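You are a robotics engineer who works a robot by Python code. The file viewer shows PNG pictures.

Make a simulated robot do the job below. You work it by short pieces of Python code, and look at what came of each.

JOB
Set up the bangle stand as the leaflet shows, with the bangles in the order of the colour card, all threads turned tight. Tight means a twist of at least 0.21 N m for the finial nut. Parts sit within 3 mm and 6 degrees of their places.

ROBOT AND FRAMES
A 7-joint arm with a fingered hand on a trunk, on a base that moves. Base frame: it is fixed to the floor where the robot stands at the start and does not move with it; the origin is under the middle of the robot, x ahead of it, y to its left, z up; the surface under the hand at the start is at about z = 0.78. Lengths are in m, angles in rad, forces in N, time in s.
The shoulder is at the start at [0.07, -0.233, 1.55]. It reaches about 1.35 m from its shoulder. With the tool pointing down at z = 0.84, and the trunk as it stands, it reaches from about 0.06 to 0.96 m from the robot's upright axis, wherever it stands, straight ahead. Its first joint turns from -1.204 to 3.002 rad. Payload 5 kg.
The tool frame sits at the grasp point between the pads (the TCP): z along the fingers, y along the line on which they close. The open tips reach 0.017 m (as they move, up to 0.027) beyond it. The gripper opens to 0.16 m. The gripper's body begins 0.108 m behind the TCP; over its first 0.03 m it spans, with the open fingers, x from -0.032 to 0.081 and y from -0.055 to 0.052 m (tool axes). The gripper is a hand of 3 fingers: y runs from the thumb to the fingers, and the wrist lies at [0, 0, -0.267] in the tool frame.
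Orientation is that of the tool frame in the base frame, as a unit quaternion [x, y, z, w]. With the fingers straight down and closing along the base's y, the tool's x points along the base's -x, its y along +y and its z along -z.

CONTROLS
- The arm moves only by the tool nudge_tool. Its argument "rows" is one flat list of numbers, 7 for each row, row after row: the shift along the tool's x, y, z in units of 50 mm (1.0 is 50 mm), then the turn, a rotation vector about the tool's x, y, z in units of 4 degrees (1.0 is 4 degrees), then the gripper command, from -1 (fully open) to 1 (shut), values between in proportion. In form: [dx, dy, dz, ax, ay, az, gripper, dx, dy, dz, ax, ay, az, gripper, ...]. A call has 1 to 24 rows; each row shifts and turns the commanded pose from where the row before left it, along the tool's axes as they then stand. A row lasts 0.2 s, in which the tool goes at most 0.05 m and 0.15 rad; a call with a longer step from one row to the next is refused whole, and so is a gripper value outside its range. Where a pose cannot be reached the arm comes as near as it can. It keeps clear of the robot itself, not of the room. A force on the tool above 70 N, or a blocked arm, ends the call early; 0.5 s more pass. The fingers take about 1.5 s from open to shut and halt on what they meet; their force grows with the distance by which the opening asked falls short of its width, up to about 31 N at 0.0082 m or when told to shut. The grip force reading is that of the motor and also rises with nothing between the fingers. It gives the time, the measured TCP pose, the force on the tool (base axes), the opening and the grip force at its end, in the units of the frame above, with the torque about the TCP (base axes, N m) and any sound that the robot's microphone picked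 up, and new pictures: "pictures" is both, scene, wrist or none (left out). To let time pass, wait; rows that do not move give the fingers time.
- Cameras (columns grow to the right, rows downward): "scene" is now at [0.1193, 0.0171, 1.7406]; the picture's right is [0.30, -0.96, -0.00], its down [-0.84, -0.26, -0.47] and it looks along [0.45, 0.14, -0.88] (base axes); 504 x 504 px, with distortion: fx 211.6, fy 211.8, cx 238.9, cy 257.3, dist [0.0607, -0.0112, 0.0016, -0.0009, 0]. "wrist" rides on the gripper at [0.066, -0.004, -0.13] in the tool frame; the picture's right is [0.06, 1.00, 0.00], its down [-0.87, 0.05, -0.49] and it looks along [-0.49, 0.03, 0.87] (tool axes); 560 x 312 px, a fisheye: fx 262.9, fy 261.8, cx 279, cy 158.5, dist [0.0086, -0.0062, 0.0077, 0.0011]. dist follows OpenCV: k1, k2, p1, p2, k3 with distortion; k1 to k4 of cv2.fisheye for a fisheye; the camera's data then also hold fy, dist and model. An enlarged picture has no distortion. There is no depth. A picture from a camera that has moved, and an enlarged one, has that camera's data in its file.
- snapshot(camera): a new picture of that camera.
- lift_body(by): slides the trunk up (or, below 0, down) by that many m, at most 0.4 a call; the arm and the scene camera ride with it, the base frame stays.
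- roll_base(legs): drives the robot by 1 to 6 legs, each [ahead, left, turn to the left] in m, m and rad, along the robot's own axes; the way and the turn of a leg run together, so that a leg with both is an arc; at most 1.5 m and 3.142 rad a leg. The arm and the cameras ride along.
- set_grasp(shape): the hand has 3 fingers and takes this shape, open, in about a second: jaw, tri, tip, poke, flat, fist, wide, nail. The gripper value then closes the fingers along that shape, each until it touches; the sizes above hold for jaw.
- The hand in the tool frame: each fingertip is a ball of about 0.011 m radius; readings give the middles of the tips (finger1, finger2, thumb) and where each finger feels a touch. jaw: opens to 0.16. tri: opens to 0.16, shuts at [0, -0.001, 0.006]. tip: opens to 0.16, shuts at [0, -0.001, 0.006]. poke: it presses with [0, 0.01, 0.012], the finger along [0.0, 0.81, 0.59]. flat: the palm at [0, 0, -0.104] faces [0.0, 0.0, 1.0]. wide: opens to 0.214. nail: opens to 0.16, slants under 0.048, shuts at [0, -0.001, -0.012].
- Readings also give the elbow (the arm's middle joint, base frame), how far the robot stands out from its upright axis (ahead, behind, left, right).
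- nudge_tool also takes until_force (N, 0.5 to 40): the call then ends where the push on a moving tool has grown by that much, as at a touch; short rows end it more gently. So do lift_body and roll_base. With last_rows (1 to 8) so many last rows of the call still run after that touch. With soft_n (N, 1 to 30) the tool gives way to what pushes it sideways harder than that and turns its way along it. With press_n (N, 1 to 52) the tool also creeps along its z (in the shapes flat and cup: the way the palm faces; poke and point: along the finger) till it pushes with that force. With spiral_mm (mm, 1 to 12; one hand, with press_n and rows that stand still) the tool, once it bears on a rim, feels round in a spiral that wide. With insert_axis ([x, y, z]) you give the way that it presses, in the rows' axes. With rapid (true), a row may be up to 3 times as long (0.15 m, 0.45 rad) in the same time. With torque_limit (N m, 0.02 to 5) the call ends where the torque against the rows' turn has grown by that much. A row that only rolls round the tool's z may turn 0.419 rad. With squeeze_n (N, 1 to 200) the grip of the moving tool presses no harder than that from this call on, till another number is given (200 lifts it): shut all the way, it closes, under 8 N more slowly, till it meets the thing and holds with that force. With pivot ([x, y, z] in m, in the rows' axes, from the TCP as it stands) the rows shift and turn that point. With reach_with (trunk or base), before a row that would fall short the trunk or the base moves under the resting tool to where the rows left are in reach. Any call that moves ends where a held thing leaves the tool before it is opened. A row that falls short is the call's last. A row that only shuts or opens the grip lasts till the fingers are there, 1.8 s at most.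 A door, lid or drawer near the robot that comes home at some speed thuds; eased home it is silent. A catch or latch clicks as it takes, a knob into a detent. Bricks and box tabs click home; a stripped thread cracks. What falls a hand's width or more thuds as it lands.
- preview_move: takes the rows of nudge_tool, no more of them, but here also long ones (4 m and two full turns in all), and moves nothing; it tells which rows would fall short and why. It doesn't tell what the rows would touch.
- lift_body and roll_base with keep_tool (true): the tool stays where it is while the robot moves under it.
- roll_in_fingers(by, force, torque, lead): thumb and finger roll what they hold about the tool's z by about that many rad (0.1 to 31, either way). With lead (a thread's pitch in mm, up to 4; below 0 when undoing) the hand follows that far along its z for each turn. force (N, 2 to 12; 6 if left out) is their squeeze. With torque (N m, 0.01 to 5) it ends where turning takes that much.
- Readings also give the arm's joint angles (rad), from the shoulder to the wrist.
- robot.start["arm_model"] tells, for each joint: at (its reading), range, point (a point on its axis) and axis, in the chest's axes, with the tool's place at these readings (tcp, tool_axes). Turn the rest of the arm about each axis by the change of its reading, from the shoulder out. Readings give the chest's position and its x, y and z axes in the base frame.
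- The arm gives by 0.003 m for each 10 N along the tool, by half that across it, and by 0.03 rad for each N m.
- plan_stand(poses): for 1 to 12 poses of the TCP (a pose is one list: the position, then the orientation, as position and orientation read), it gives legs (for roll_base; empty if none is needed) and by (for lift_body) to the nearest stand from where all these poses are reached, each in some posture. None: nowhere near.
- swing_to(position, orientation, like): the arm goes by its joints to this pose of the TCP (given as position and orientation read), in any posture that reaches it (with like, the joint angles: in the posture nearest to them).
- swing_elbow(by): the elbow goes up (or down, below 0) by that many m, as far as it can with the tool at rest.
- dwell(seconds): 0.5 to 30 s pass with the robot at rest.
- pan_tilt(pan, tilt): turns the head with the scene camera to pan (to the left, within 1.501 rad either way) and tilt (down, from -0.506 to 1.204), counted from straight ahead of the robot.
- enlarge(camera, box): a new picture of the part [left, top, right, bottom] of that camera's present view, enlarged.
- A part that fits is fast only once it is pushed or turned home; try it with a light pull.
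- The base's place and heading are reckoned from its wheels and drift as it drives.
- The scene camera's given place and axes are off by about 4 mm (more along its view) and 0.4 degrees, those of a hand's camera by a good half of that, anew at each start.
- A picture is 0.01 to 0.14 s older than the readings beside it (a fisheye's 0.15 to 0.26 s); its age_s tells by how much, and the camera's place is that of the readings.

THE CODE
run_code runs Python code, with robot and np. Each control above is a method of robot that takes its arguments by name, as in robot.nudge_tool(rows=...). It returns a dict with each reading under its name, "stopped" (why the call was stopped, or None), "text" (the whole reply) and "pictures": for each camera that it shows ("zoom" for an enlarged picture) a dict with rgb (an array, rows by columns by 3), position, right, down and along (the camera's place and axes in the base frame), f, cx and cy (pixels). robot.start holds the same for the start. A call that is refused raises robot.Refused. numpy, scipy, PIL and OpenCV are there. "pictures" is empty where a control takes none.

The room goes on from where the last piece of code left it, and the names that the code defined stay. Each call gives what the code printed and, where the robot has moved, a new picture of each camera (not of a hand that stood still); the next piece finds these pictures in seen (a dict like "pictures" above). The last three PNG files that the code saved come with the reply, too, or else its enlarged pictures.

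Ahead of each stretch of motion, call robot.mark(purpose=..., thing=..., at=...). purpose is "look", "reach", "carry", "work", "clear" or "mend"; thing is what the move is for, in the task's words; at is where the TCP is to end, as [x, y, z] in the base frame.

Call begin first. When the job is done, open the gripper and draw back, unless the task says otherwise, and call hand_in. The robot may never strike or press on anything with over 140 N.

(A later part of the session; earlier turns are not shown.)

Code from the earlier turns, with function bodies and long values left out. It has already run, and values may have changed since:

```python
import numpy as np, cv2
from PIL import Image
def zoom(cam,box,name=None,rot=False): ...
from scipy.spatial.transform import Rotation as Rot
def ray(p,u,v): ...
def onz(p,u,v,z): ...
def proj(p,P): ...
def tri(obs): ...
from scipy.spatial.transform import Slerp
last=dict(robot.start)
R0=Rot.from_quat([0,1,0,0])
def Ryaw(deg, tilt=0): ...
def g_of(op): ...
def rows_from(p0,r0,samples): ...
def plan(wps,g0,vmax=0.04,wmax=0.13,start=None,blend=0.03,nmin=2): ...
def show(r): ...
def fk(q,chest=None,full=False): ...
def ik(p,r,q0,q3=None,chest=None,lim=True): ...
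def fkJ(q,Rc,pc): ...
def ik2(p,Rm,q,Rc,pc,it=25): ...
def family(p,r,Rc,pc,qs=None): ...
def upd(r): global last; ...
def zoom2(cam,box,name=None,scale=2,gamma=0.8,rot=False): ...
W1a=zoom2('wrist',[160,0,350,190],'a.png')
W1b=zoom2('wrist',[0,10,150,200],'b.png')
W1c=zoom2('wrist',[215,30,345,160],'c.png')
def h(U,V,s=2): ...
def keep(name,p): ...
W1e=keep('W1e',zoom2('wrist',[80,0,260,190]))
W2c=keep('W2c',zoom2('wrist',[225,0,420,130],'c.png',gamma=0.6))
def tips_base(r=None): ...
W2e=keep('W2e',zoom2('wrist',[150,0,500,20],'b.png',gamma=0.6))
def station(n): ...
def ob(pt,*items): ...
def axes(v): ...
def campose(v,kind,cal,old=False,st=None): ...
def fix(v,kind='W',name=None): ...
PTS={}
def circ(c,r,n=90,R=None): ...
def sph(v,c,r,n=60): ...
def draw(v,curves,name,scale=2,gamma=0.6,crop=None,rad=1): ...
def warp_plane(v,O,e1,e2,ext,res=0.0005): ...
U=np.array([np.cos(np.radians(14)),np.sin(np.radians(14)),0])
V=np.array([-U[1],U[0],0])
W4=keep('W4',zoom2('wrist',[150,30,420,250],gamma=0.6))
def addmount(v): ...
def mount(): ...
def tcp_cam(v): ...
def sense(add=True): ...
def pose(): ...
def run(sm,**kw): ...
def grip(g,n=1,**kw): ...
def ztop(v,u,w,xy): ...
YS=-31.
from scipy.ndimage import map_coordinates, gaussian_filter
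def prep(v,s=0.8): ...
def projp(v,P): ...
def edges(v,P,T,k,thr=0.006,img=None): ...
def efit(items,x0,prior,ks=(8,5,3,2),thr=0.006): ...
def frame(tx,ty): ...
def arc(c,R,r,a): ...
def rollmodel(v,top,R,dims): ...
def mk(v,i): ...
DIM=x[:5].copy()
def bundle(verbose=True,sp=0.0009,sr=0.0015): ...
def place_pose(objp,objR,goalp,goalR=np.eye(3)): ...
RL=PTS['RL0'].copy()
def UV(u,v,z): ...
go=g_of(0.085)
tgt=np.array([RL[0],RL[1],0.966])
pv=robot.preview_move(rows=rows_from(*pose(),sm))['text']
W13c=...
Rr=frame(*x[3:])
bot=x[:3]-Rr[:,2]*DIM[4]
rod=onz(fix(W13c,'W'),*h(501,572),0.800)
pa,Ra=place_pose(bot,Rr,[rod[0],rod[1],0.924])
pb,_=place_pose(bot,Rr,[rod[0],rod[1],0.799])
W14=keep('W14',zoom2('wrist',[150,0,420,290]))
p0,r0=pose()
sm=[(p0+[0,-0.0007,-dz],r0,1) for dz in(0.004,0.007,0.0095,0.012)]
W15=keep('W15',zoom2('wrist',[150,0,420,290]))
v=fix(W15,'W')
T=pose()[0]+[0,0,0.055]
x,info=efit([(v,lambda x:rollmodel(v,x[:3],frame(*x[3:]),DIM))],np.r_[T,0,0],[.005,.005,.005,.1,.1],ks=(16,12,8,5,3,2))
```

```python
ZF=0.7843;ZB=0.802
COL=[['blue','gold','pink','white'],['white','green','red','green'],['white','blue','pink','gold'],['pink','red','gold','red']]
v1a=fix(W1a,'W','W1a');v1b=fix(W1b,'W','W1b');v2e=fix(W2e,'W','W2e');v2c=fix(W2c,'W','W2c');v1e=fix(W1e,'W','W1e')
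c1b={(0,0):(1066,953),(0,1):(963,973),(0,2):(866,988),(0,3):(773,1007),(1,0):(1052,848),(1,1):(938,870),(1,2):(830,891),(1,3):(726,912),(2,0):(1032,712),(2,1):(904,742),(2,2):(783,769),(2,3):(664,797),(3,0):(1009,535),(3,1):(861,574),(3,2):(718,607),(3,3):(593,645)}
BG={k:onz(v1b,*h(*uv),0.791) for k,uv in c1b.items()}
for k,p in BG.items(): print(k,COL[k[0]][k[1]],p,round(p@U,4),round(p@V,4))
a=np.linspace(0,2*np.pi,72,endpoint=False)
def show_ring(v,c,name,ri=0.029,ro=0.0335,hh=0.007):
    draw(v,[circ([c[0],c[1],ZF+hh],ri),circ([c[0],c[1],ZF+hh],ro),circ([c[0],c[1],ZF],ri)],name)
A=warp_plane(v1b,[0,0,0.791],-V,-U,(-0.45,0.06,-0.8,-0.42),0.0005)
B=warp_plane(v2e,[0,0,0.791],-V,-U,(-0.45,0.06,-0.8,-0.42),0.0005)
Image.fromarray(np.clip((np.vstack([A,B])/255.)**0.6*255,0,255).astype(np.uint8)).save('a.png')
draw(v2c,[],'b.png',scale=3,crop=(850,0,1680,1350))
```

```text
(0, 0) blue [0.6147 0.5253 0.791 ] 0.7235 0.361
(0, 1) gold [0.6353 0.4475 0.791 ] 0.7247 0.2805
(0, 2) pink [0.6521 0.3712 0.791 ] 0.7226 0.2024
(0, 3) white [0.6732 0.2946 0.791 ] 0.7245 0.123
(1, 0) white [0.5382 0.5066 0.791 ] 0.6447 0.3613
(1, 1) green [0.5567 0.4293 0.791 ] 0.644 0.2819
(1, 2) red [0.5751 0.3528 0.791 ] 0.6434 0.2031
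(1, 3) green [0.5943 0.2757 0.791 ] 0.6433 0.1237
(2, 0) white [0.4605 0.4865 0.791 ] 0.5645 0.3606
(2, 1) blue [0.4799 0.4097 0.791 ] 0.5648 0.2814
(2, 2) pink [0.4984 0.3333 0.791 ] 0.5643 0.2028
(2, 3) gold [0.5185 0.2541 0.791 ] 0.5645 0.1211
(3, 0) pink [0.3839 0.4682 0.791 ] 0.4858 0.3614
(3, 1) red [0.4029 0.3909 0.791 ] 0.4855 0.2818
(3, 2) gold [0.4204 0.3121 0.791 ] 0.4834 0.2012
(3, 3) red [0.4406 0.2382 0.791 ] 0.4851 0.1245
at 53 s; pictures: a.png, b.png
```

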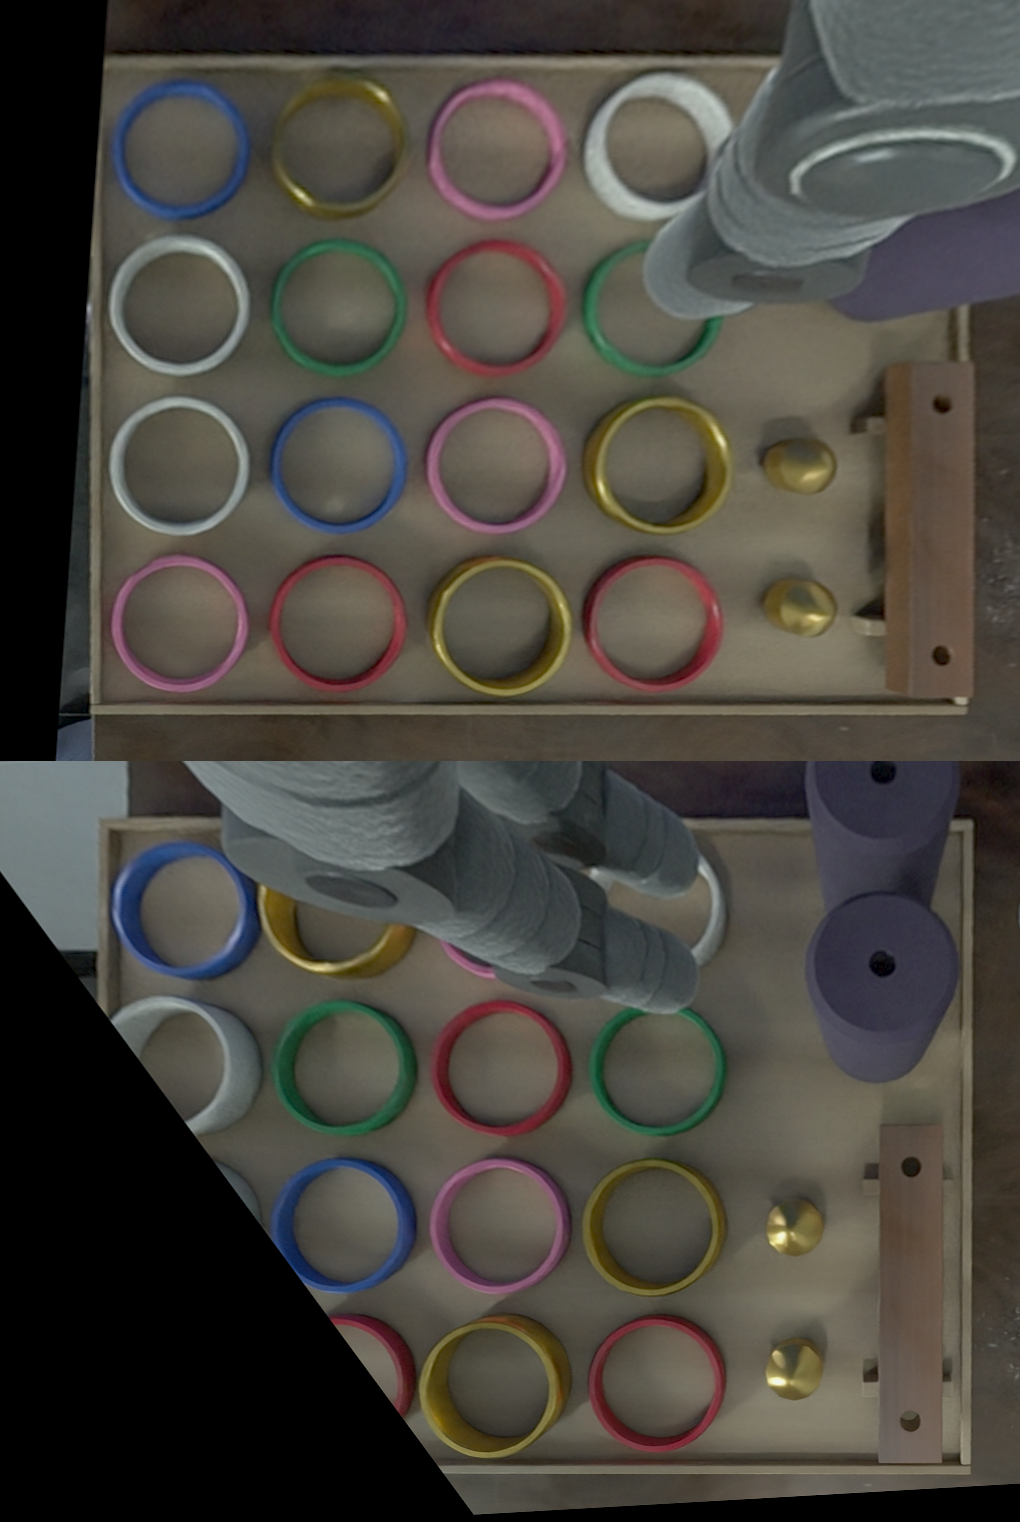

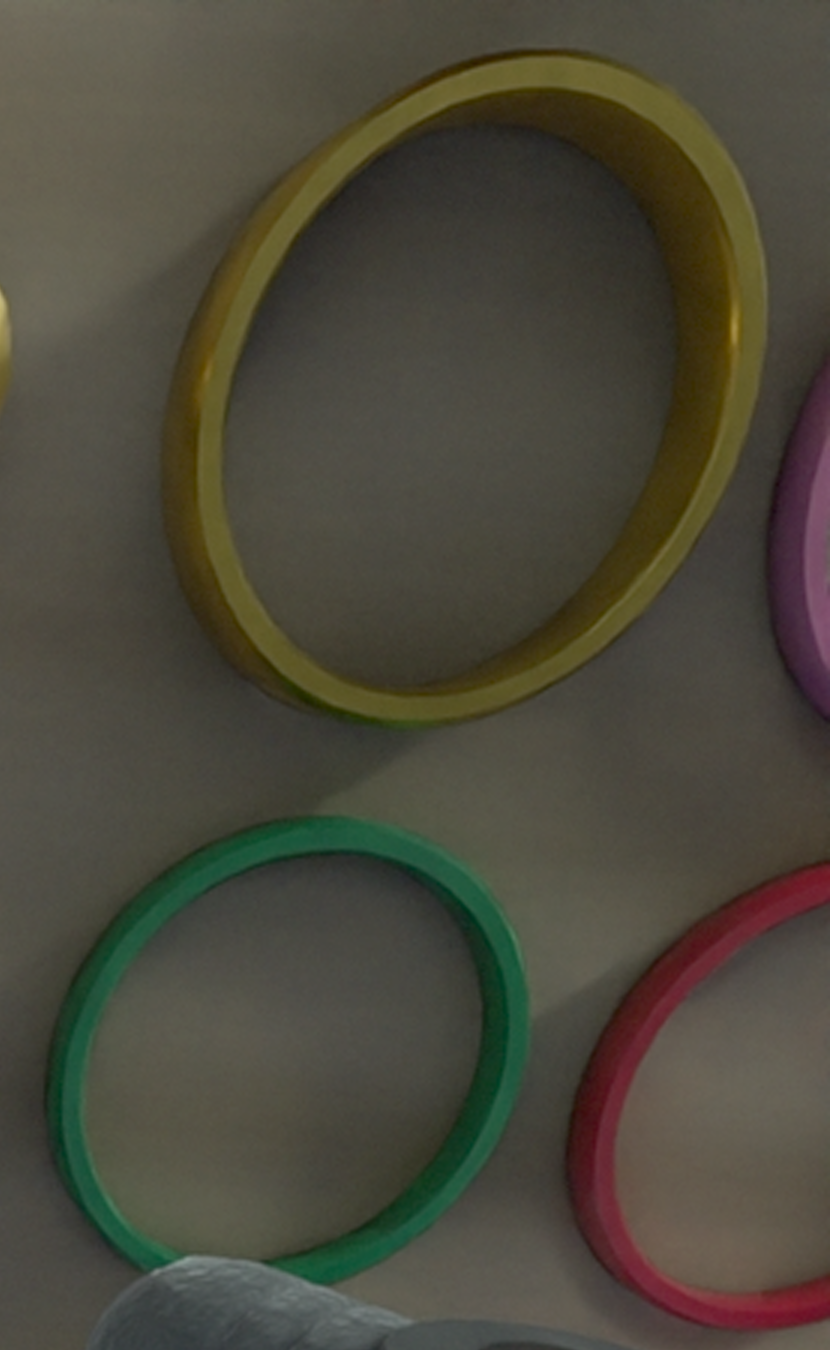

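```python
AZ=np.linspace(0,2*np.pi,96,endpoint=False)
def ringmodel(v,c,R,d,mask=None,topin=True):
    """c: centre of the ring's lower face; d=(ri,r1,r2,h)"""
    ri,r1,r2,hh=d;o=(v['position']-c)@R
    e=np.c_[np.cos(AZ),np.sin(AZ),0*AZ];T=np.c_[-np.sin(AZ),np.cos(AZ),0*AZ]@R.T
    k=(ri-e@o)/(o[2]-hh)      # outward shift per unit height as seen from the camera
    ko=(r2-e@o)/(o[2]-hh/2)
    s=np.clip(ko*hh/(4*max(r2-r1,1e-4)),-1,1)
    Po=e*(r2-(r2-r1)*s*s)[:,None]+np.c_[0*s,0*s,hh*(s+1)/2]
    Pi=e*ri+np.c_[0*s,0*s,np.where(k>0,0,hh)]
    P=np.vstack([Po,Pi])@R.T+c;m=np.ones(len(P),bool);TT=np.vstack([T,T])
    if topin:
        P=np.vstack([P,(e*ri+[0,0,hh])@R.T+c]);TT=np.vstack([TT,T]);m=np.r_[m,k*hh>0.002]
    if mask is not None: m&=mask(P)
    return P,TT,m
def chroma(v):
    if '_c' not in v:
        g=prep(v);s=g.sum(-1,keepdims=True)+0.05
        v['_c']=np.concatenate([g/s*1.5,s/6],-1)
    return v['_c']
for key,hh in(((1,2),0.007),((2,2),0.007),((2,3),0.013),((1,1),0.007),((3,2),0.013),((1,0),0.013)):
    vs=[v2e,v1e] if key!=(1,0) else [v1a]
    if key in((2,3),): vs=[v2c,v1e]
    if key in((1,1),(2,2),(1,2)): vs=[v2e,v1a]
    if key==(3,2): vs=[v2e,v1b]
    c0=BG[key]
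    items=[(v,(lambda v,i:lambda x:ringmodel(v,np.r_[x[4+2*i:6+2*i],ZF],np.eye(3),x[:4]))(v,i)) for i,v in enumerate(vs)]
    x,info=efit(items,np.r_[0.029,0.0325,0.034,hh,np.tile(c0[:2],len(vs))],np.r_[.002,.002,.002,.003,[.003]*2*len(vs)],ks=(5,4,3,2,2))
    print(key,COL[key[0]][key[1]],x,info)
    if key==(2,3): draw(v2c,[ringmodel(v2c,np.r_[x[4:6],ZF],np.eye(3),x[:4])[0]],'a.png',scale=3,crop=(850,0,1680,800))
```

```text
(1, 2) red [0.03   0.033  0.034  0.0082 0.5791 0.3511 0.5789 0.3519] {'n': 343, 'inl': 0.9416909620991254, 'med': 0.2194670177145645}
(2, 2) pink [0.0298 0.0286 0.034  0.0036 0.5004 0.3361 0.502  0.3322] {'n': 250, 'inl': 0.888, 'med': 0.3577000447281714}
(2, 3) gold [0.0302 0.0328 0.0323 0.0151 0.5195 0.2536 0.521  0.2568] {'n': 276, 'inl': 0.822463768115942, 'med': 0.28864013134541466}
(1, 1) green [0.03   0.0331 0.0338 0.0085 0.5602 0.4276 0.5598 0.4286] {'n': 353, 'inl': 0.9716713881019831, 'med': 0.2747671651200876}
(3, 2) gold [0.0304 0.0327 0.033  0.013  0.4223 0.3131 0.4247 0.3131] {'n': 244, 'inl': 0.8483606557377049, 'med': 0.3517947051127519}
(1, 0) white [0.0293 0.0361 0.0344 0.0017 0.5416 0.5066] {'n': 146, 'inl': 0.910958904109589, 'med': 0.23497264881431057}
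at 53 s; pictures: a.png
```

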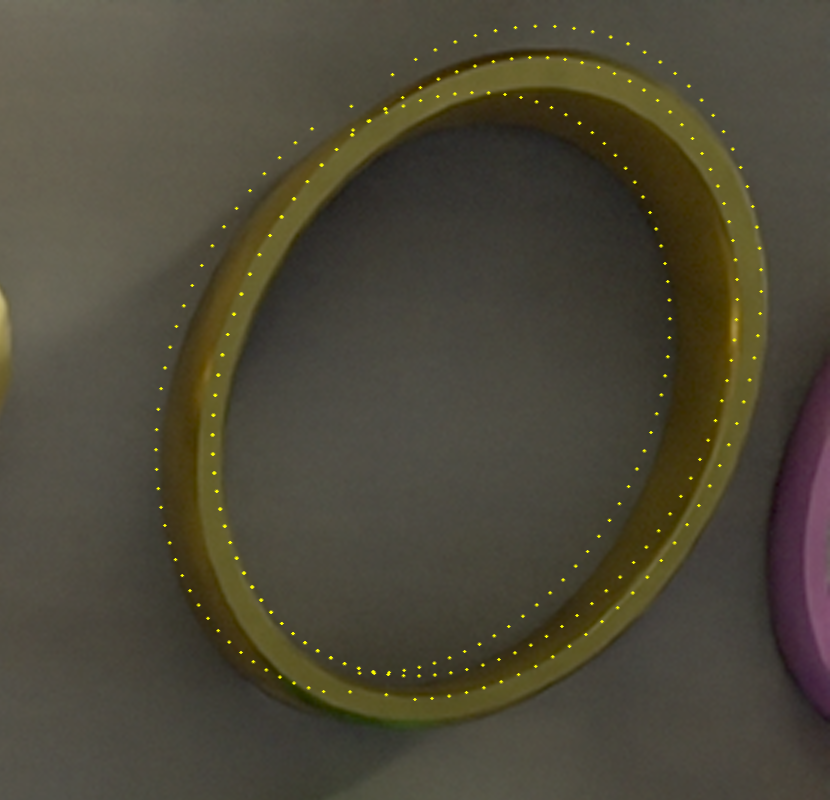

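```python
def grads(v):
    if '_gx' not in v:
        g=gaussian_filter(prep(v),(0.8,0.8,0));v['_gy'],v['_gx']=np.gradient(g,axis=(0,1))
    return v['_gx'],v['_gy']
def score(v,P,T,m):
    gx,gy=grads(v);uv=projp(v,P);t=projp(v,P+1e-4*T)-uv;t/=np.linalg.norm(t,axis=1)[:,None]+1e-12
    H,Wd=gx.shape[:2];ok=m&(uv[:,0]>1)&(uv[:,0]<Wd-2)&(uv[:,1]>1)&(uv[:,1]<H-2)
    i=np.round(uv[ok,1]).astype(int);j=np.round(uv[ok,0]).astype(int)
    g=np.linalg.norm(gx[i,j]*(-t[ok,1:2])+gy[i,j]*t[ok,0:1],axis=1)
    return np.minimum(g,0.025).sum()/max(m.sum(),1)
def coarse(v,fn,c0,rad=0.006,step=0.0007,dzs=(0,)):
    best=(-1,None)
    g=np.arange(-rad,rad+1e-9,step)
    for dz in dzs:
        P,T,m=fn(np.array(c0)+[0,0,dz])
        for dx in g:
            for dy in g:
                s=score(v,P+[dx,dy,0],T,m)
                if s>best[0]: best=(s,np.array(c0)+[dx,dy,dz])
    return best[1]
THIN=np.array([0.030,0.033,0.034,0.0083]);THICK=np.array([0.030,0.033,0.0345,0.014])
def dims(key): return THICK if COL[key[0]][key[1]] in('gold','white') else THIN
for key,vs in(((2,3),[v2c,v1e,v2e]),((3,2),[v2e,v1b]),((1,0),[v1a,fix(W1c,'W','W1c')]),((0,1),[v1a]),((1,3),[v2c,fix(W4,'W','W4')]),((2,2),[v2e,v1a])):
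    d=dims(key)
    cs=[coarse(v,lambda c:ringmodel(v,c,np.eye(3),d),np.r_[BG[key][:2],ZF]) for v in vs]
    items=[(v,(lambda v,i:lambda x:ringmodel(v,np.r_[x[4+2*i:6+2*i],ZF],np.eye(3),x[:4]))(v,i)) for i,v in enumerate(vs)]
    x,info=efit(items,np.r_[d,np.concatenate([c[:2] for c in cs])],np.r_[.001,.001,.001,.002,[.002]*2*len(vs)],ks=(3,2,2))
    print(key,COL[key[0]][key[1]],x,info)
    if key==(2,3): draw(v2c,[ringmodel(v2c,np.r_[x[4:6],ZF],np.eye(3),x[:4])[0]],'a.png',scale=3,crop=(850,0,1680,800))
```

```text
(2, 3) gold [0.03   0.033  0.0345 0.015  0.5214 0.2556 0.521  0.2568 0.5215 0.2553] {'n': 557, 'inl': 0.8940754039497307, 'med': 0.3485095172627312}
(3, 2) gold [0.03   0.0329 0.0326 0.0151 0.426  0.3131 0.4252 0.3146] {'n': 337, 'inl': 0.9287833827893175, 'med': 0.21055371057390687}
(1, 0) white [0.0299 0.0321 0.0343 0.0155 0.5409 0.5062 0.5409 0.5062] {'n': 364, 'inl': 0.9340659340659341, 'med': 0.2295941859766195}
(0, 1) gold [0.0299 0.034  0.0342 0.0128 0.637  0.448 ] {'n': 170, 'inl': 0.9058823529411765, 'med': 0.30840026224325323}
(1, 3) green [0.0302 0.033  0.034  0.009  0.598  0.2744 0.5981 0.2746] {'n': 342, 'inl': 0.9005847953216374, 'med': 0.23630294893835577}
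(2, 2) pink [0.03   0.033  0.0339 0.0069 0.5017 0.3333 0.5019 0.3327] {'n': 329, 'inl': 0.9513677811550152, 'med': 0.17176992178150777}
at 53 s; pictures: a.png
```

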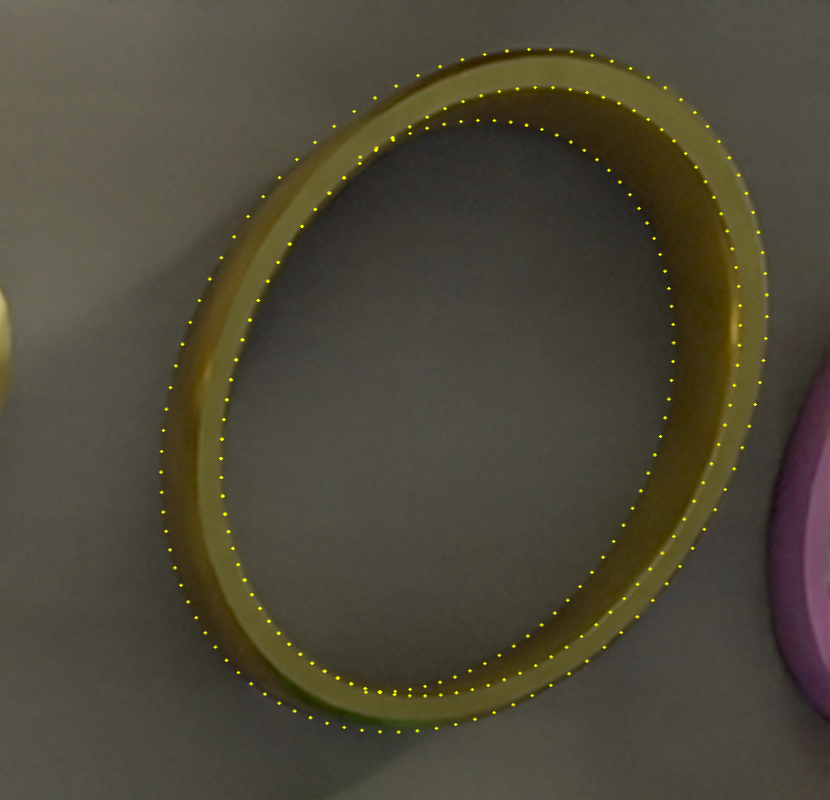

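```python
THIN=np.array([0.030,0.033,0.034,0.008]);THICK=np.array([0.030,0.033,0.034,0.015])
for key in BG:
    d=dims(key);cs=[]
    for v in (v1a,v1e,v2e,v1b):
        uv=projp(v,circ(np.r_[BG[key][:2],ZF],0.036))
        if uv.min()<-20 or uv.max()>580: continue
        c=coarse(v,lambda c:ringmodel(v,c,np.eye(3),d),np.r_[BG[key][:2]+[0.003,0],ZF],rad=0.005,step=0.001)
        x,info=efit([(v,lambda x:ringmodel(v,np.r_[x,ZF],np.eye(3),d))],c[:2],[.002,.002],ks=(2,2))
        if info['inl']>0.8: cs.append(x)
    BG[key]=np.r_[np.median(cs,0),ZF];print(key,BG[key],len(cs),(np.ptp(cs,axis=0)*1000).round(1))
TN,TF,TL=PTS['TNR'],PTS['TFR'],PTS['TFL']
TU=(TF-TN)/np.linalg.norm(TF-TN);TV=np.array([-TU[1],TU[0],0]);LU=(TF-TN)@TU;LV=(TL-TF)@TV
print(np.degrees(np.arctan2(TU[1],TU[0])),LU,LV)
NUT=[onz(v2e,*h(489,330),0.797),onz(v2e,*h(455,597),0.797)];print(NUT)
def hand_pts(c,yaw,op,zc):
    R=Ryaw(yaw);y=op/2+0.011;P=[]
    for x,s in((0.015,1),(-0.015,1),(0,-1)):
        for t in(0,0.3,0.6,1.0):
            q=R.apply([x,s*(y+0.021*t)-0.0013,0]);P.append([c[0]+q[0],c[1]+q[1],ZF+zc+0.024*t])
    return np.array(P)
def clearance(key,yaw,left,op=None,zc=None):
    thick=dims(key)[3]>0.01
    P=hand_pts(BG[key],yaw,op or (0.073 if thick else 0.070),zc or 0.011);m=1
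    obs=[(BG[k],0.034,dims(k)[3]) for k in left if k!=key]+[(n,0.0145,0.022) for n in NUT]
    for c,rr,hh in obs:
        dr=np.maximum(np.linalg.norm(P[:,:2]-c[:2],axis=1)-rr,0);dz=np.maximum(P[:,2]-ZF-hh,0);m=min(m,(np.hypot(dr,dz)-0.011).min())
    a=(P-TN)@TU;b=(P-TN)@TV
    dr=np.maximum(np.minimum(np.minimum(a,LU-a),np.minimum(b,LV-b))-0.0045,0);dz=np.maximum(P[:,2]-0.7886,0)
    # rim: sideways room at this height
    m=min(m,(dr-np.sqrt(np.maximum(0.011**2-dz**2,0))+np.where(dz>=0.011,1,0)).min())
    return m
SEQ=['gold','red','green','red','white','green','red','gold','white','blue','pink','pink','gold','blue','pink','white']
from functools import lru_cache
YAWS=np.arange(-136,46,5.)
@lru_cache(None)
def bestyaw(key,near):
    cl=np.array([clearance(key,y,near) for y in YAWS]);sc=np.minimum(cl,0.005)-1e-5*np.abs(YAWS+45)
    i=sc.argmax();return cl[i],YAWS[i]
@lru_cache(None)
def solve(i,left):
    if i==16: return 0,()
    best=(1e9,None)
    for k in left:
        if COL[k[0]][k[1]]!=SEQ[i]: continue
        near=tuple(q for q in left if max(abs(q[0]-k[0]),abs(q[1]-k[1]))==1)
        cl,y=bestyaw(k,near);c,rest=solve(i+1,tuple(q for q in left if q!=k))
        c+=max(0,0.005-cl)**2*1e6*(0.3 if dims(k)[3]>0.01 else 1)+abs(y+45)*0.002
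        if c<best[0]: best=(c,((k,y,round(cl*1000,1)),)+rest)
    return best
cost,ORDER=solve(0,tuple(sorted(BG)))
for s,o in zip(SEQ,ORDER): print(s,o)
```

```text
(0, 0) [0.6178 0.5252 0.7843] 3 [0.6 1.4]
(0, 1) [0.6365 0.4476 0.7843] 3 [1.2 2. ]
(0, 2) [0.6563 0.3709 0.7843] 3 [0.1 0.7]
(0, 3) [0.6752 0.2936 0.7843] 2 [0.  0.6]
(1, 0) [0.5406 0.5061 0.7843] 2 [0.4 0.2]
(1, 1) [0.5599 0.4282 0.7843] 3 [0.3 0.7]
(1, 2) [0.5789 0.3516 0.7843] 4 [0.6 0.7]
(1, 3) [0.5979 0.2747 0.7843] 2 [0.3 0.7]
(2, 0) [0.4633 0.4871 0.7843] 2 [0.6 0.2]
(2, 1) [0.4827 0.4099 0.7843] 3 [0.7 0.7]
(2, 2) [0.5018 0.3326 0.7843] 4 [0.4 0.3]
(2, 3) [0.5212 0.2561 0.7843] 2 [0.5 1.6]
(3, 0) [0.3862 0.4679 0.7843] 1 [0. 0.]
(3, 1) [0.4056 0.3911 0.7843] 1 [0. 0.]
(3, 2) [0.4256 0.3138 0.7843] 2 [0.9 1.5]
(3, 3) [0.4441 0.237  0.7843] 2 [0.6 0.8]
13.817275479590647 0.329669048910598 0.44051424902879793
[array([0.4692, 0.1717, 0.797 ]), array([0.5369, 0.1878, 0.797 ])]
gold ((3, 2), np.float64(-31.0), np.float64(-2.7))
red ((3, 1), np.float64(-131.0), np.float64(3.9))
green ((1, 3), np.float64(-131.0), np.float64(4.1))
red ((1, 2), np.float64(-131.0), np.float64(3.9))
white ((1, 0), np.float64(-121.0), np.float64(-3.3))
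green ((1, 1), np.float64(-16.0), np.float64(8.5))
red ((3, 3), np.float64(-21.0), np.float64(5.0))
gold ((2, 3), np.float64(-46.0), np.float64(9.2))
white ((0, 3), np.float64(-136.0), np.float64(-2.8))
blue ((0, 0), np.float64(-126.0), np.float64(-6.5))
pink ((2, 2), np.float64(-46.0), np.float64(9.3))
pink ((3, 0), np.float64(-121.0), np.float64(-2.9))
gold ((0, 1), np.float64(44.0), np.float64(-0.6))
blue ((2, 1), np.float64(-46.0), np.float64(9.3))
pink ((0, 2), np.float64(-1.0), np.float64(7.3))
white ((2, 0), np.float64(-66.0), np.float64(8.2))
at 53 s; pictures: none, as the robot has not moved
```

```python
def rest(key,yaw,left,marg):
    thick=dims(key)[3]>0.01
    P=hand_pts(BG[key],yaw,0.073 if thick else 0.069,0.011);lift=np.zeros(len(P))
    hgt=P[:,2]-ZF;hgt[8:]+=0.001
    def need(dr,top):
        dr=np.maximum(dr-marg,0);return np.where(dr<0.011,top+np.sqrt(np.maximum(0.011**2-dr**2,0))-hgt,0)
    for c,rr,hh in [(BG[k],0.034,dims(k)[3]) for k in left if k!=key]+[(n,0.0145,0.022) for n in NUT]:
        lift=np.maximum(lift,need(np.linalg.norm(P[:,:2]-c[:2],axis=1)-rr,hh))
    a=(P-TN)@TU;b=(P-TN)@TV
    lift=np.maximum(lift,need(np.minimum(np.minimum(a,LU-a),np.minimum(b,LV-b))-0.0045,0.0043))
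    return lift.max()
YAWS=np.arange(-216,60,5.)
@lru_cache(None)
def bestyaw(key,near):
    thick=dims(key)[3]>0.01;ok=0.0045 if thick else 0.0
    c=np.array([sum(w*max(0,rest(key,y,near,m)-ok)*1000 for m,w in((0,3),(0.002,2),(0.004,0.5))) for y in YAWS])
    c=c+0.004*np.maximum(0,np.maximum(YAWS+31,-121-YAWS))+0.001*np.abs(YAWS+45)
    i=c.argmin();return c[i],YAWS[i]
@lru_cache(None)
def solve(i,left):
    if i==16: return 0,()
    best=(1e9,None)
    for k in left:
        if COL[k[0]][k[1]]!=SEQ[i]: continue
        near=tuple(q for q in left if max(abs(q[0]-k[0]),abs(q[1]-k[1]))==1)
        cl,y=bestyaw(k,near);c,rs=solve(i+1,tuple(q for q in left if q!=k))
        c+=cl
        if c<best[0]: best=(c,((k,float(y),[round(float(rest(k,y,near,m))*1000,1) for m in(0,0.002,0.004)]),)+rs)
    return best
cost,ORDER=solve(0,tuple(sorted(BG)))
for s,o in zip(SEQ,ORDER): print(s,o)
```

```text
gold ((3, 2), -216.0, [4.3, 4.3, 5.1])
red ((3, 1), -131.0, [0.0, 0.0, 0.0])
green ((1, 3), -131.0, [0.0, 0.0, 0.0])
red ((3, 3), -21.0, [0.0, 0.0, 0.0])
white ((1, 0), -26.0, [4.3, 4.3, 4.3])
green ((1, 1), -21.0, [0.0, 0.0, 0.0])
red ((1, 2), -21.0, [0.0, 0.0, 0.0])
gold ((0, 1), -46.0, [4.3, 4.3, 4.3])
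white ((2, 0), -41.0, [4.3, 4.3, 4.3])
blue ((0, 0), -216.0, [1.0, 2.2, 3.0])
pink ((0, 2), 54.0, [0.0, 0.0, 0.1])
pink ((2, 2), -46.0, [0.0, 0.0, 0.0])
gold ((2, 3), -46.0, [0.0, 0.0, 0.0])
blue ((2, 1), -46.0, [0.0, 0.0, 0.0])
pink ((3, 0), -121.0, [1.2, 2.4, 3.0])
white ((0, 3), -46.0, [4.3, 4.3, 4.3])
at 53 s; pictures: none, as the robot has not moved
```

```python
allk=tuple(sorted(BG))
for key in((3,2),(2,3),(0,1)):
    print(key,[(y,[round(float(rest(key,y,allk,m))*1000,1) for m in(0,0.002,0.004)]) for y in(-141,-136,-131,-126,-121,-116,-46,-41,-36,-31,-26,-21,-16)])
YAWS=np.r_[np.arange(-136,1,5.),-211,-216,44,49,54]
@lru_cache(None)
def bestyaw(key,near):
    thick=dims(key)[3]>0.01;ok=0.0045 if thick else 0.0
    c=np.array([sum(w*max(0,rest(key,y,near,m)-ok)*1000 for m,w in((0,3),(0.002,2),(0.004,0.3))) for y in YAWS])
    c=c+0.02*np.maximum(0,np.maximum(YAWS+31,-121-YAWS))+0.003*np.abs(YAWS+45)
    i=c.argmin();return c[i],YAWS[i]
solve.cache_clear()
cost,ORDER=solve(0,allk)
for s,o in zip(SEQ,ORDER): print(s,o)
```

```text
(3, 2) [(-141, [8.0, 8.0, 8.0]), (-136, [8.0, 8.0, 8.0]), (-131, [7.9, 8.0, 8.0]), (-126, [6.9, 7.6, 8.0]), (-121, [5.1, 6.5, 7.4]), (-116, [7.2, 7.8, 8.0]), (-46, [8.0, 8.0, 8.0]), (-41, [7.9, 8.0, 8.0]), (-36, [7.2, 7.8, 8.0]), (-31, [4.8, 6.4, 7.4]), (-26, [6.5, 7.4, 7.9]), (-21, [7.7, 8.0, 8.0]), (-16, [8.0, 8.0, 8.0])]
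(2, 3) [(-141, [18.0, 19.9, 21.0]), (-136, [13.2, 17.6, 19.7]), (-131, [0.0, 8.2, 16.1]), (-126, [0.0, 2.7, 5.1]), (-121, [4.9, 6.4, 7.4]), (-116, [7.1, 7.8, 8.0]), (-46, [8.0, 8.0, 8.0]), (-41, [7.9, 8.0, 8.0]), (-36, [6.9, 7.7, 8.0]), (-31, [4.4, 6.2, 7.2]), (-26, [7.0, 7.7, 8.0]), (-21, [7.9, 8.0, 8.0]), (-16, [8.0, 8.0, 8.0])]
(0, 1) [(-141, [8.0, 8.0, 8.0]), (-136, [8.0, 8.0, 8.0]), (-131, [7.9, 8.0, 8.0]), (-126, [7.1, 7.7, 8.0]), (-121, [4.7, 6.3, 7.3]), (-116, [4.3, 4.3, 5.0]), (-46, [4.3, 4.3, 5.3]), (-41, [4.3, 4.3, 4.3]), (-36, [4.3, 4.3, 4.5]), (-31, [4.3, 6.0, 7.1]), (-26, [6.8, 7.6, 8.0]), (-21, [7.8, 8.0, 8.0]), (-16, [8.0, 8.0, 8.0])]
gold ((3, 2), -216.0, [4.3, 4.3, 5.1])
red ((3, 1), -131.0, [0.0, 0.0, 0.0])
green ((1, 3), -131.0, [0.0, 0.0, 0.0])
red ((3, 3), -21.0, [0.0, 0.0, 0.0])
white ((1, 0), -26.0, [4.3, 4.3, 4.3])
green ((1, 1), -21.0, [0.0, 0.0, 0.0])
red ((1, 2), -21.0, [0.0, 0.0, 0.0])
gold ((0, 1), -46.0, [4.3, 4.3, 4.3])
white ((2, 0), -41.0, [4.3, 4.3, 4.3])
blue ((0, 0), -216.0, [1.0, 2.2, 3.0])
pink ((0, 2), 54.0, [0.0, 0.0, 0.1])
pink ((2, 2), -46.0, [0.0, 0.0, 0.0])
gold ((2, 3), -46.0, [0.0, 0.0, 0.0])
blue ((2, 1), -46.0, [0.0, 0.0, 0.0])
pink ((3, 0), -121.0, [1.2, 2.4, 3.0])
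white ((0, 3), -46.0, [4.3, 4.3, 4.3])
at 53 s; pictures: none, as the robot has not moved
```

```python
@lru_cache(None)
def bestyaw(key,near):
    thick=dims(key)[3]>0.01;ok=0.0064 if thick else 0.0
    rs=np.array([[rest(key,y,near,m) for m in(0,0.002,0.004)] for y in YAWS])
    c=np.maximum(0,rs-ok)@np.array([3,2,0.3])*1000+(rs[:,1]*1000*0.05 if thick else 0)
    c=c+0.02*np.maximum(0,np.maximum(YAWS+31,-121-YAWS))+0.003*np.abs(YAWS+45)
    i=c.argmin();return c[i],YAWS[i]
solve.cache_clear()
cost,ORDER=solve(0,allk)
for s,o in zip(SEQ,ORDER): print(s,o)
print([(y,[round(float(rest((0,0),y,((0,0),),m))*1000,1) for m in(0,0.002)]) for y in np.arange(-216,70,10)])
```

```text
gold ((3, 2), -31.0, [4.8, 6.4, 7.4])
red ((3, 1), -131.0, [0.0, 0.0, 0.0])
green ((1, 3), -131.0, [0.0, 0.0, 0.0])
red ((3, 3), -21.0, [0.0, 0.0, 0.0])
white ((1, 0), -26.0, [4.3, 4.3, 4.3])
green ((1, 1), -21.0, [0.0, 0.0, 0.0])
red ((1, 2), -21.0, [0.0, 0.0, 0.0])
gold ((0, 1), -46.0, [4.3, 4.3, 4.3])
white ((2, 0), -111.0, [0.0, 0.0, 0.0])
blue ((0, 0), -216.0, [1.0, 2.2, 3.0])
pink ((2, 2), -46.0, [0.0, 0.0, 0.0])
pink ((3, 0), -121.0, [1.2, 2.4, 3.0])
gold ((2, 3), -46.0, [0.0, 0.0, 0.0])
blue ((2, 1), -46.0, [0.0, 0.0, 0.0])
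pink ((0, 2), 54.0, [0.0, 0.0, 0.1])
white ((0, 3), -46.0, [4.3, 4.3, 4.3])
[(np.int64(-216), [1.0, 2.2]), (np.int64(-206), [2.6, 3.1]), (np.int64(-196), [3.3, 3.3]), (np.int64(-186), [3.3, 3.3]), (np.int64(-176), [3.3, 3.3]), (np.int64(-166), [3.3, 3.3]), (np.int64(-156), [3.3, 3.3]), (np.int64(-146), [3.3, 3.3]), (np.int64(-136), [3.3, 3.3]), (np.int64(-126), [4.0, 4.3]), (np.int64(-116), [4.3, 4.3]), (np.int64(-106), [4.3, 4.3]), (np.int64(-96), [4.3, 4.3]), (np.int64(-86), [4.3, 4.3]), (np.int64(-76), [4.3, 4.3]), (np.int64(-66), [4.3, 4.3]), (np.int64(-56), [4.3, 4.3]), (np.int64(-46), [4.3, 4.3]), (np.int64(-36), [4.3, 4.3]), (np.int64(-26), [4.3, 4.3]), (np.int64(-16), [4.3, 4.3]), (np.int64(-6), [4.3, 4.3]), (np.int64(4), [4.3, 4.3]), (np.int64(14), [4.3, 4.3]), (np.int64(24), [4.3, 4.3]), (np.int64(34), [4.3, 4.3]), (np.int64(44), [4.3, 4.3]), (np.int64(54), [4.3, 4.3]), (np.int64(64), [4.3, 4.3])]
at 53 s; pictures: none, as the robot has not moved
```

```python
p0,r0=pose()
robot.mark(purpose='clear',thing='second velvet roll',at=[p0[0],p0[1],0.945])
r=grip(go)
def goto_bangle(key,yaw,gcur,op,name,zh=0.829,ztop=0.945):
    p0,r0=pose();c=BG[key];R=Ryaw(yaw)
    tgt=np.r_[c[:2],zh]-R.apply([0,0.0013,0])
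    y0=np.degrees((r0*R0.inv()).as_euler('zyx')[0]);y0=y0-360 if y0>100 else y0
    w1=np.r_[p0[:2],ztop+0.006]
    d=tgt-w1;d[2]=0;L=np.linalg.norm(d);e=d/L
    L2=max(0.07,(RL-w1)@e+0.085)
    w2=np.r_[(w1+e*L2)[:2],ztop-0.002]
    w3=np.r_[(tgt-e*0.02)[:2],zh+0.028]
    f=L2/L
    wps=[(w1,r0,gcur),(w2,Ryaw(y0+(yaw-y0)*min(f,0.3)),gcur),(w3,Ryaw(y0+(yaw-y0)*0.97),0),(tgt,R,0)]
    sm=plan(wps,gcur,vmax=0.042,wmax=0.14,blend=0.03)
    k=next(i for i,s in enumerate(sm) if (s[0]-w1)@e>L2)
    sm=[(a,b,gcur if i<k else g_of(op)) for i,(a,b,_) in enumerate(sm)]
    pv=robot.preview_move(rows=rows_from(*pose(),sm))['text']
    if 'every row' not in pv: print(len(sm),pv);return None
    robot.mark(purpose='reach',thing=name,at=[float(tgt[0]),float(tgt[1]),0.803])
    return run(sm)
def toolmask(v,held=False):
    """hide model points that the fingers cover in the hand camera's picture"""
    p,R=pose();tp=np.array(last['fingertips']);C=[];Rr=[]
    for t in tp:
        s=np.sign(t[1])
        for f in np.linspace(0,1,5): C.append(t+[0,s*0.023*f,-0.023*f]);Rr.append(0.0125+0.005*f)
        for f in np.linspace(0,1,6): C.append((t+[0,s*0.023,-0.023])*(1-f)+f*np.array([t[0],s*0.075,-0.056]));Rr.append(0.018)
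    C=p+R.apply(np.array(C));Rr=np.array(Rr);o=v['position']
    def m(P):
        d=P-o;d/=np.linalg.norm(d,axis=1)[:,None]
        dist=np.linalg.norm(np.cross((C-o)[None],d[:,None]),axis=2)
        return (dist>Rr).all(1)
    return m
def look_bangle(key,name='a.png',rad=0.008):
    v=fix(keep('tmp',zoom2('wrist',[165,15,395,245])),'W');d=dims(key);m=toolmask(v)
    c=coarse(v,lambda c:ringmodel(v,c,np.eye(3),d,m),BG[key],rad=rad,step=0.0008)
    x,info=efit([(v,lambda x:ringmodel(v,x,np.eye(3),d,m))],c,[.002,.002,.002],ks=(4,3,2,2))
    print('bangle',x,'vs plan',((x-BG[key])*1000).round(1),info)
    P,T,k=ringmodel(v,x,np.eye(3),d,m)
    if name: draw(v,[P[k]],name,scale=1.5)
    return x,info
r=goto_bangle((3,2),-31,go,0.073,'gold bangle, first on the left roll')
if r: xb,info=look_bangle((3,2))
```

```text
t 55.6 stop None pos [ 0.5252 -0.0422  0.838 ] F [1.3, -0.4, -0.5] T [-0.02, -0.01, 0.03] op 0.0844 gf 0.1 tips [[0.015, 0.053, 0.0073], [-0.015, 0.0514, 0.0064], [0.0004, -0.0537, 0.0054]] touch None []
t 58.8 stop None pos [0.4266 0.3141 0.8252] rd [-1.1 -0.3  0.4] err [ 1.7  1.4 -3.8] rot [ 0.02  0.04 -0.23] F [0.4, 0.4, -0.6] T [0.0, -0.01, -0.03] op 0.0724 gf 0.2 touch None []
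bangle [0.4253 0.3134 0.7823] vs plan [-0.2 -0.4 -2. ] {'n': 155, 'inl': 0.8580645161290322, 'med': 0.3608309922907841}
at 59 s; pictures: scene, wrist, a.png
```

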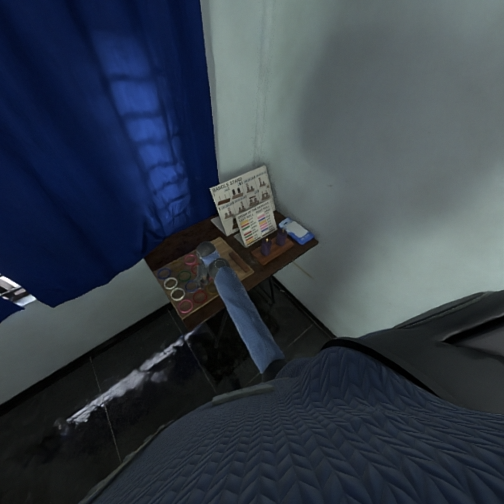

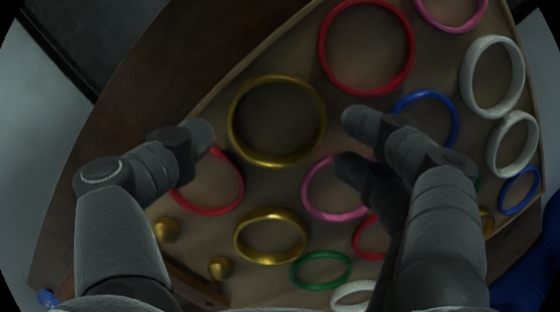

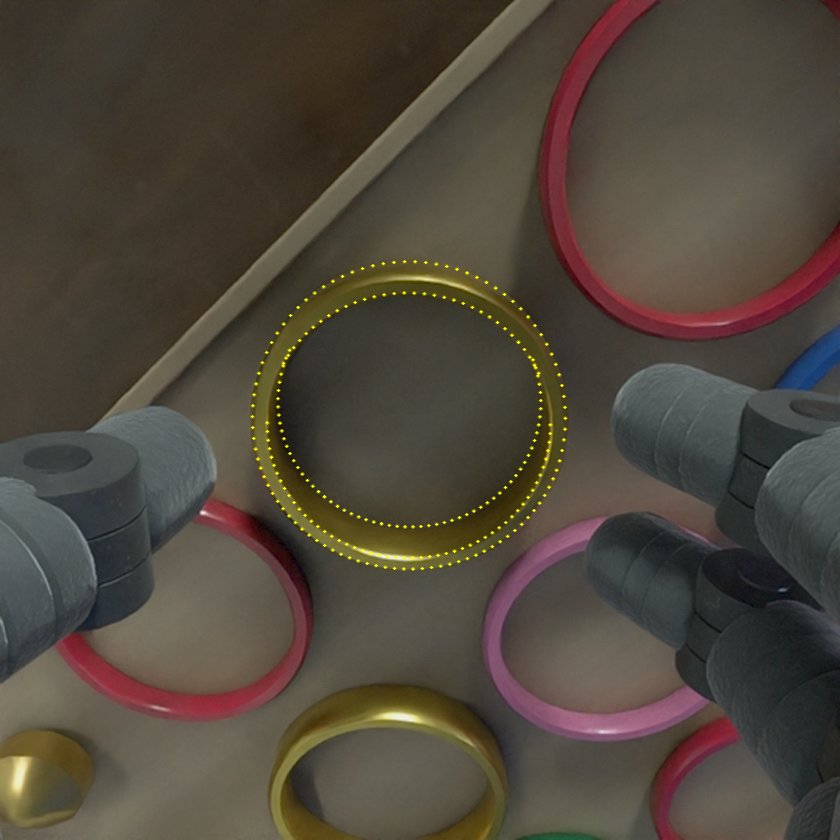

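```python
def descend(xy,z,yaw,g,force=3,step=0.006):
    p0,r0=pose();R=Ryaw(yaw);tgt=np.r_[xy,z];dz=p0[2]-z
    sm=[(np.r_[xy,p0[2]-0.004],R,g)]
    n=max(2,int(np.ceil((dz-0.004)/step)))
    sm+=[(np.r_[xy,p0[2]-0.004-(dz-0.004)*(i+1)/n],R,g) for i in range(n)]
    return run(sm,until_force=force)
def tipcentre(tp=None):
    tp=np.array(last['fingertips'] if tp is None else tp)
    A=2*(tp[1:,:2]-tp[0,:2]);b=(tp[1:,:2]**2).sum(1)-(tp[0,:2]**2).sum();c=np.linalg.solve(A,b)
    return c,np.linalg.norm(tp[0,:2]-c)
def held(key,name='a.png',z0=None,c0=None,box=[165,15,395,245],extra=()):
    v=fix(keep('tmp',zoom2('wrist',box)),'W');d=dims(key);m=toolmask(v);p,R=pose()
    Rm=R.as_matrix()@np.diag([1,-1,-1])
    c0=p+R.apply(INH[0] if c0 is None else c0);Rm=Rm@frame(*INH[1])
    c=coarse(v,lambda c:ringmodel(v,c,Rm,d,m),c0,rad=0.004,step=0.0008,dzs=(-0.002,0,0.002))
    x,info=efit([(v,lambda x:ringmodel(v,x[:3],Rm@frame(*x[3:]),d,m))],np.r_[c,0,0],[.002,.002,.003,.06,.06],ks=(5,4,3,2,2))
    Rb=Rm@frame(*x[3:]);ct=R.inv().apply(x[:3]-p);tilt=np.degrees(np.arccos(Rb[2,2]))
    INH[0]=ct;INH[1]=INH[1]+x[3:]
    print('held',x[:3],'in tool',(ct*1000).round(1),'tilt',tilt.round(1),np.degrees(INH[1]).round(1),info)
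    P,T,k=ringmodel(v,x[:3],Rb,d,m)
    if name: draw(v,[P[k],*extra],name,scale=1.5)
    return x[:3],Rb,info,v
key=(3,2);yaw=-31
xy=(xb-Ryaw(yaw).apply([0,0.0013,0]))[:2]
r=descend(xy,xb[2]+0.017+0.0062,yaw,g_of(0.073))
xb2,info=look_bangle(key,'b.png',rad=0.004)
print('in tool',pose()[1].inv().apply(xb2-pose()[0]))
if not r['stopped']:
    r=grip(1.0,squeeze_n=9)
    INH=[pose()[1].inv().apply(xb2-pose()[0]),np.zeros(2)]
    cb,Rb,info,v=held(key)
```

```text
t 60.4 stop stopped in row 4: the force on the tool changed by as much as was asked; the commanded pose now lies on the row's line, as far along as the tool got pos [0.4254 0.3113 0.8094] rd [-1.4  0.4 -0.7] err [ 0.7 -1.   4. ] rot [0.09 0.15 0.19] F [-0.3, -0.7, 0.7] T [-0.01, 0.01, -0.04] op 0.0727 gf 0.1 touch None []
bangle [0.4267 0.3125 0.7842] vs plan [ 1.1 -1.3 -0.1] {'n': 141, 'inl': 0.8226950354609929, 'med': 0.45763744999330597}
in tool [-0.0006  0.0017  0.0252]
at 60 s; pictures: scene, wrist, b.png
```

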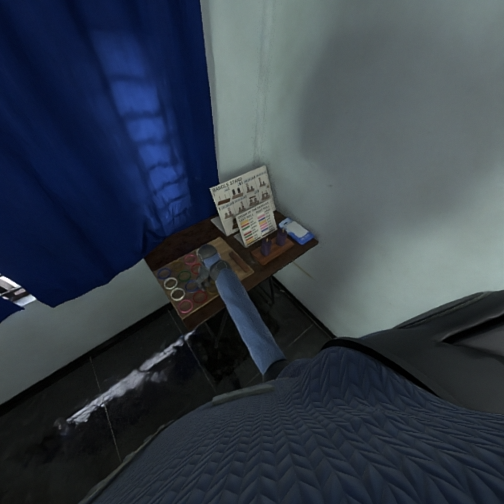

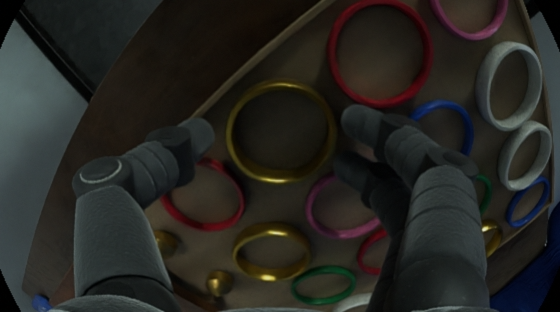

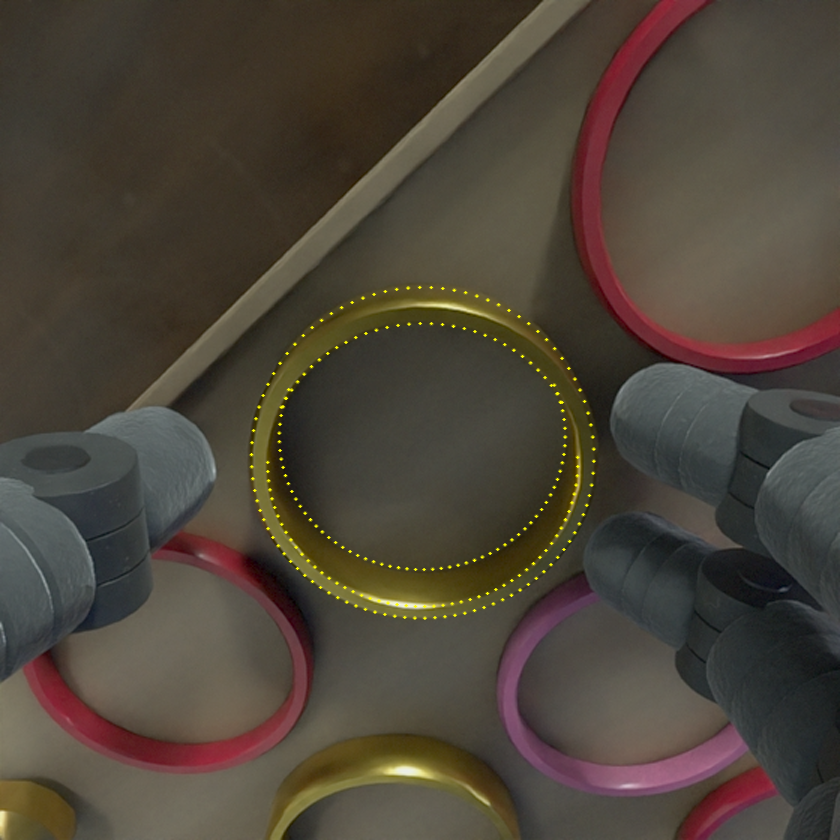

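```python
p0,r0=pose();g=g_of(0.067)
r=run([(p0,r0,g),(p0-[0,0,0.0015],r0,g),(p0-[0,0,0.0035],r0,g)],until_force=3)
r=grip(1.0,squeeze_n=9)
INH=[np.array([-0.0006,0.0013,0.022]),np.zeros(2)]
cb,Rb,info,v=held(key)
print(tipcentre())
```

```text
t 62.0 stop stopped in row 3: the force on the tool changed by as much as was asked; the commanded pose now lies on the row's line, as far along as the tool got pos [0.4257 0.3103 0.807 ] rd [-0.5  1.8  0.5] err [ 0.4 -1.   1.1] rot [ 0.13 -0.21  0.16] F [2.7, 1.7, 0.9] T [0.01, 0.0, 0.05] op 0.0658 gf 0.1 touch [None, None, [0.007, -0.0497, 0.0163]] []
t 63.1 stop None pos [0.4253 0.3111 0.8083] F [-0.8, -0.1, -0.6] T [-0.01, 0.0, -0.03] op 0.0596 gf 8.7 tips [[0.0151, 0.0404, 0.0066], [-0.0144, 0.0403, 0.006], [-0.0001, -0.0416, 0.0049]] touch [[0.011, 0.0323, 0.0074], [-0.0109, 0.0335, 0.0069], [-0.0004, -0.0319, 0.0075]] []
held [0.4246 0.3113 0.785 ] in tool [ 0.6 -0.2 23.2] tilt 0.4 [-0.2  0.2] {'n': 151, 'inl': 0.847682119205298, 'med': 0.360830449373038}
(array([0.0005, 0.0007]), np.float64(0.042304488465980394))
at 63 s; pictures: scene, wrist, a.png
```

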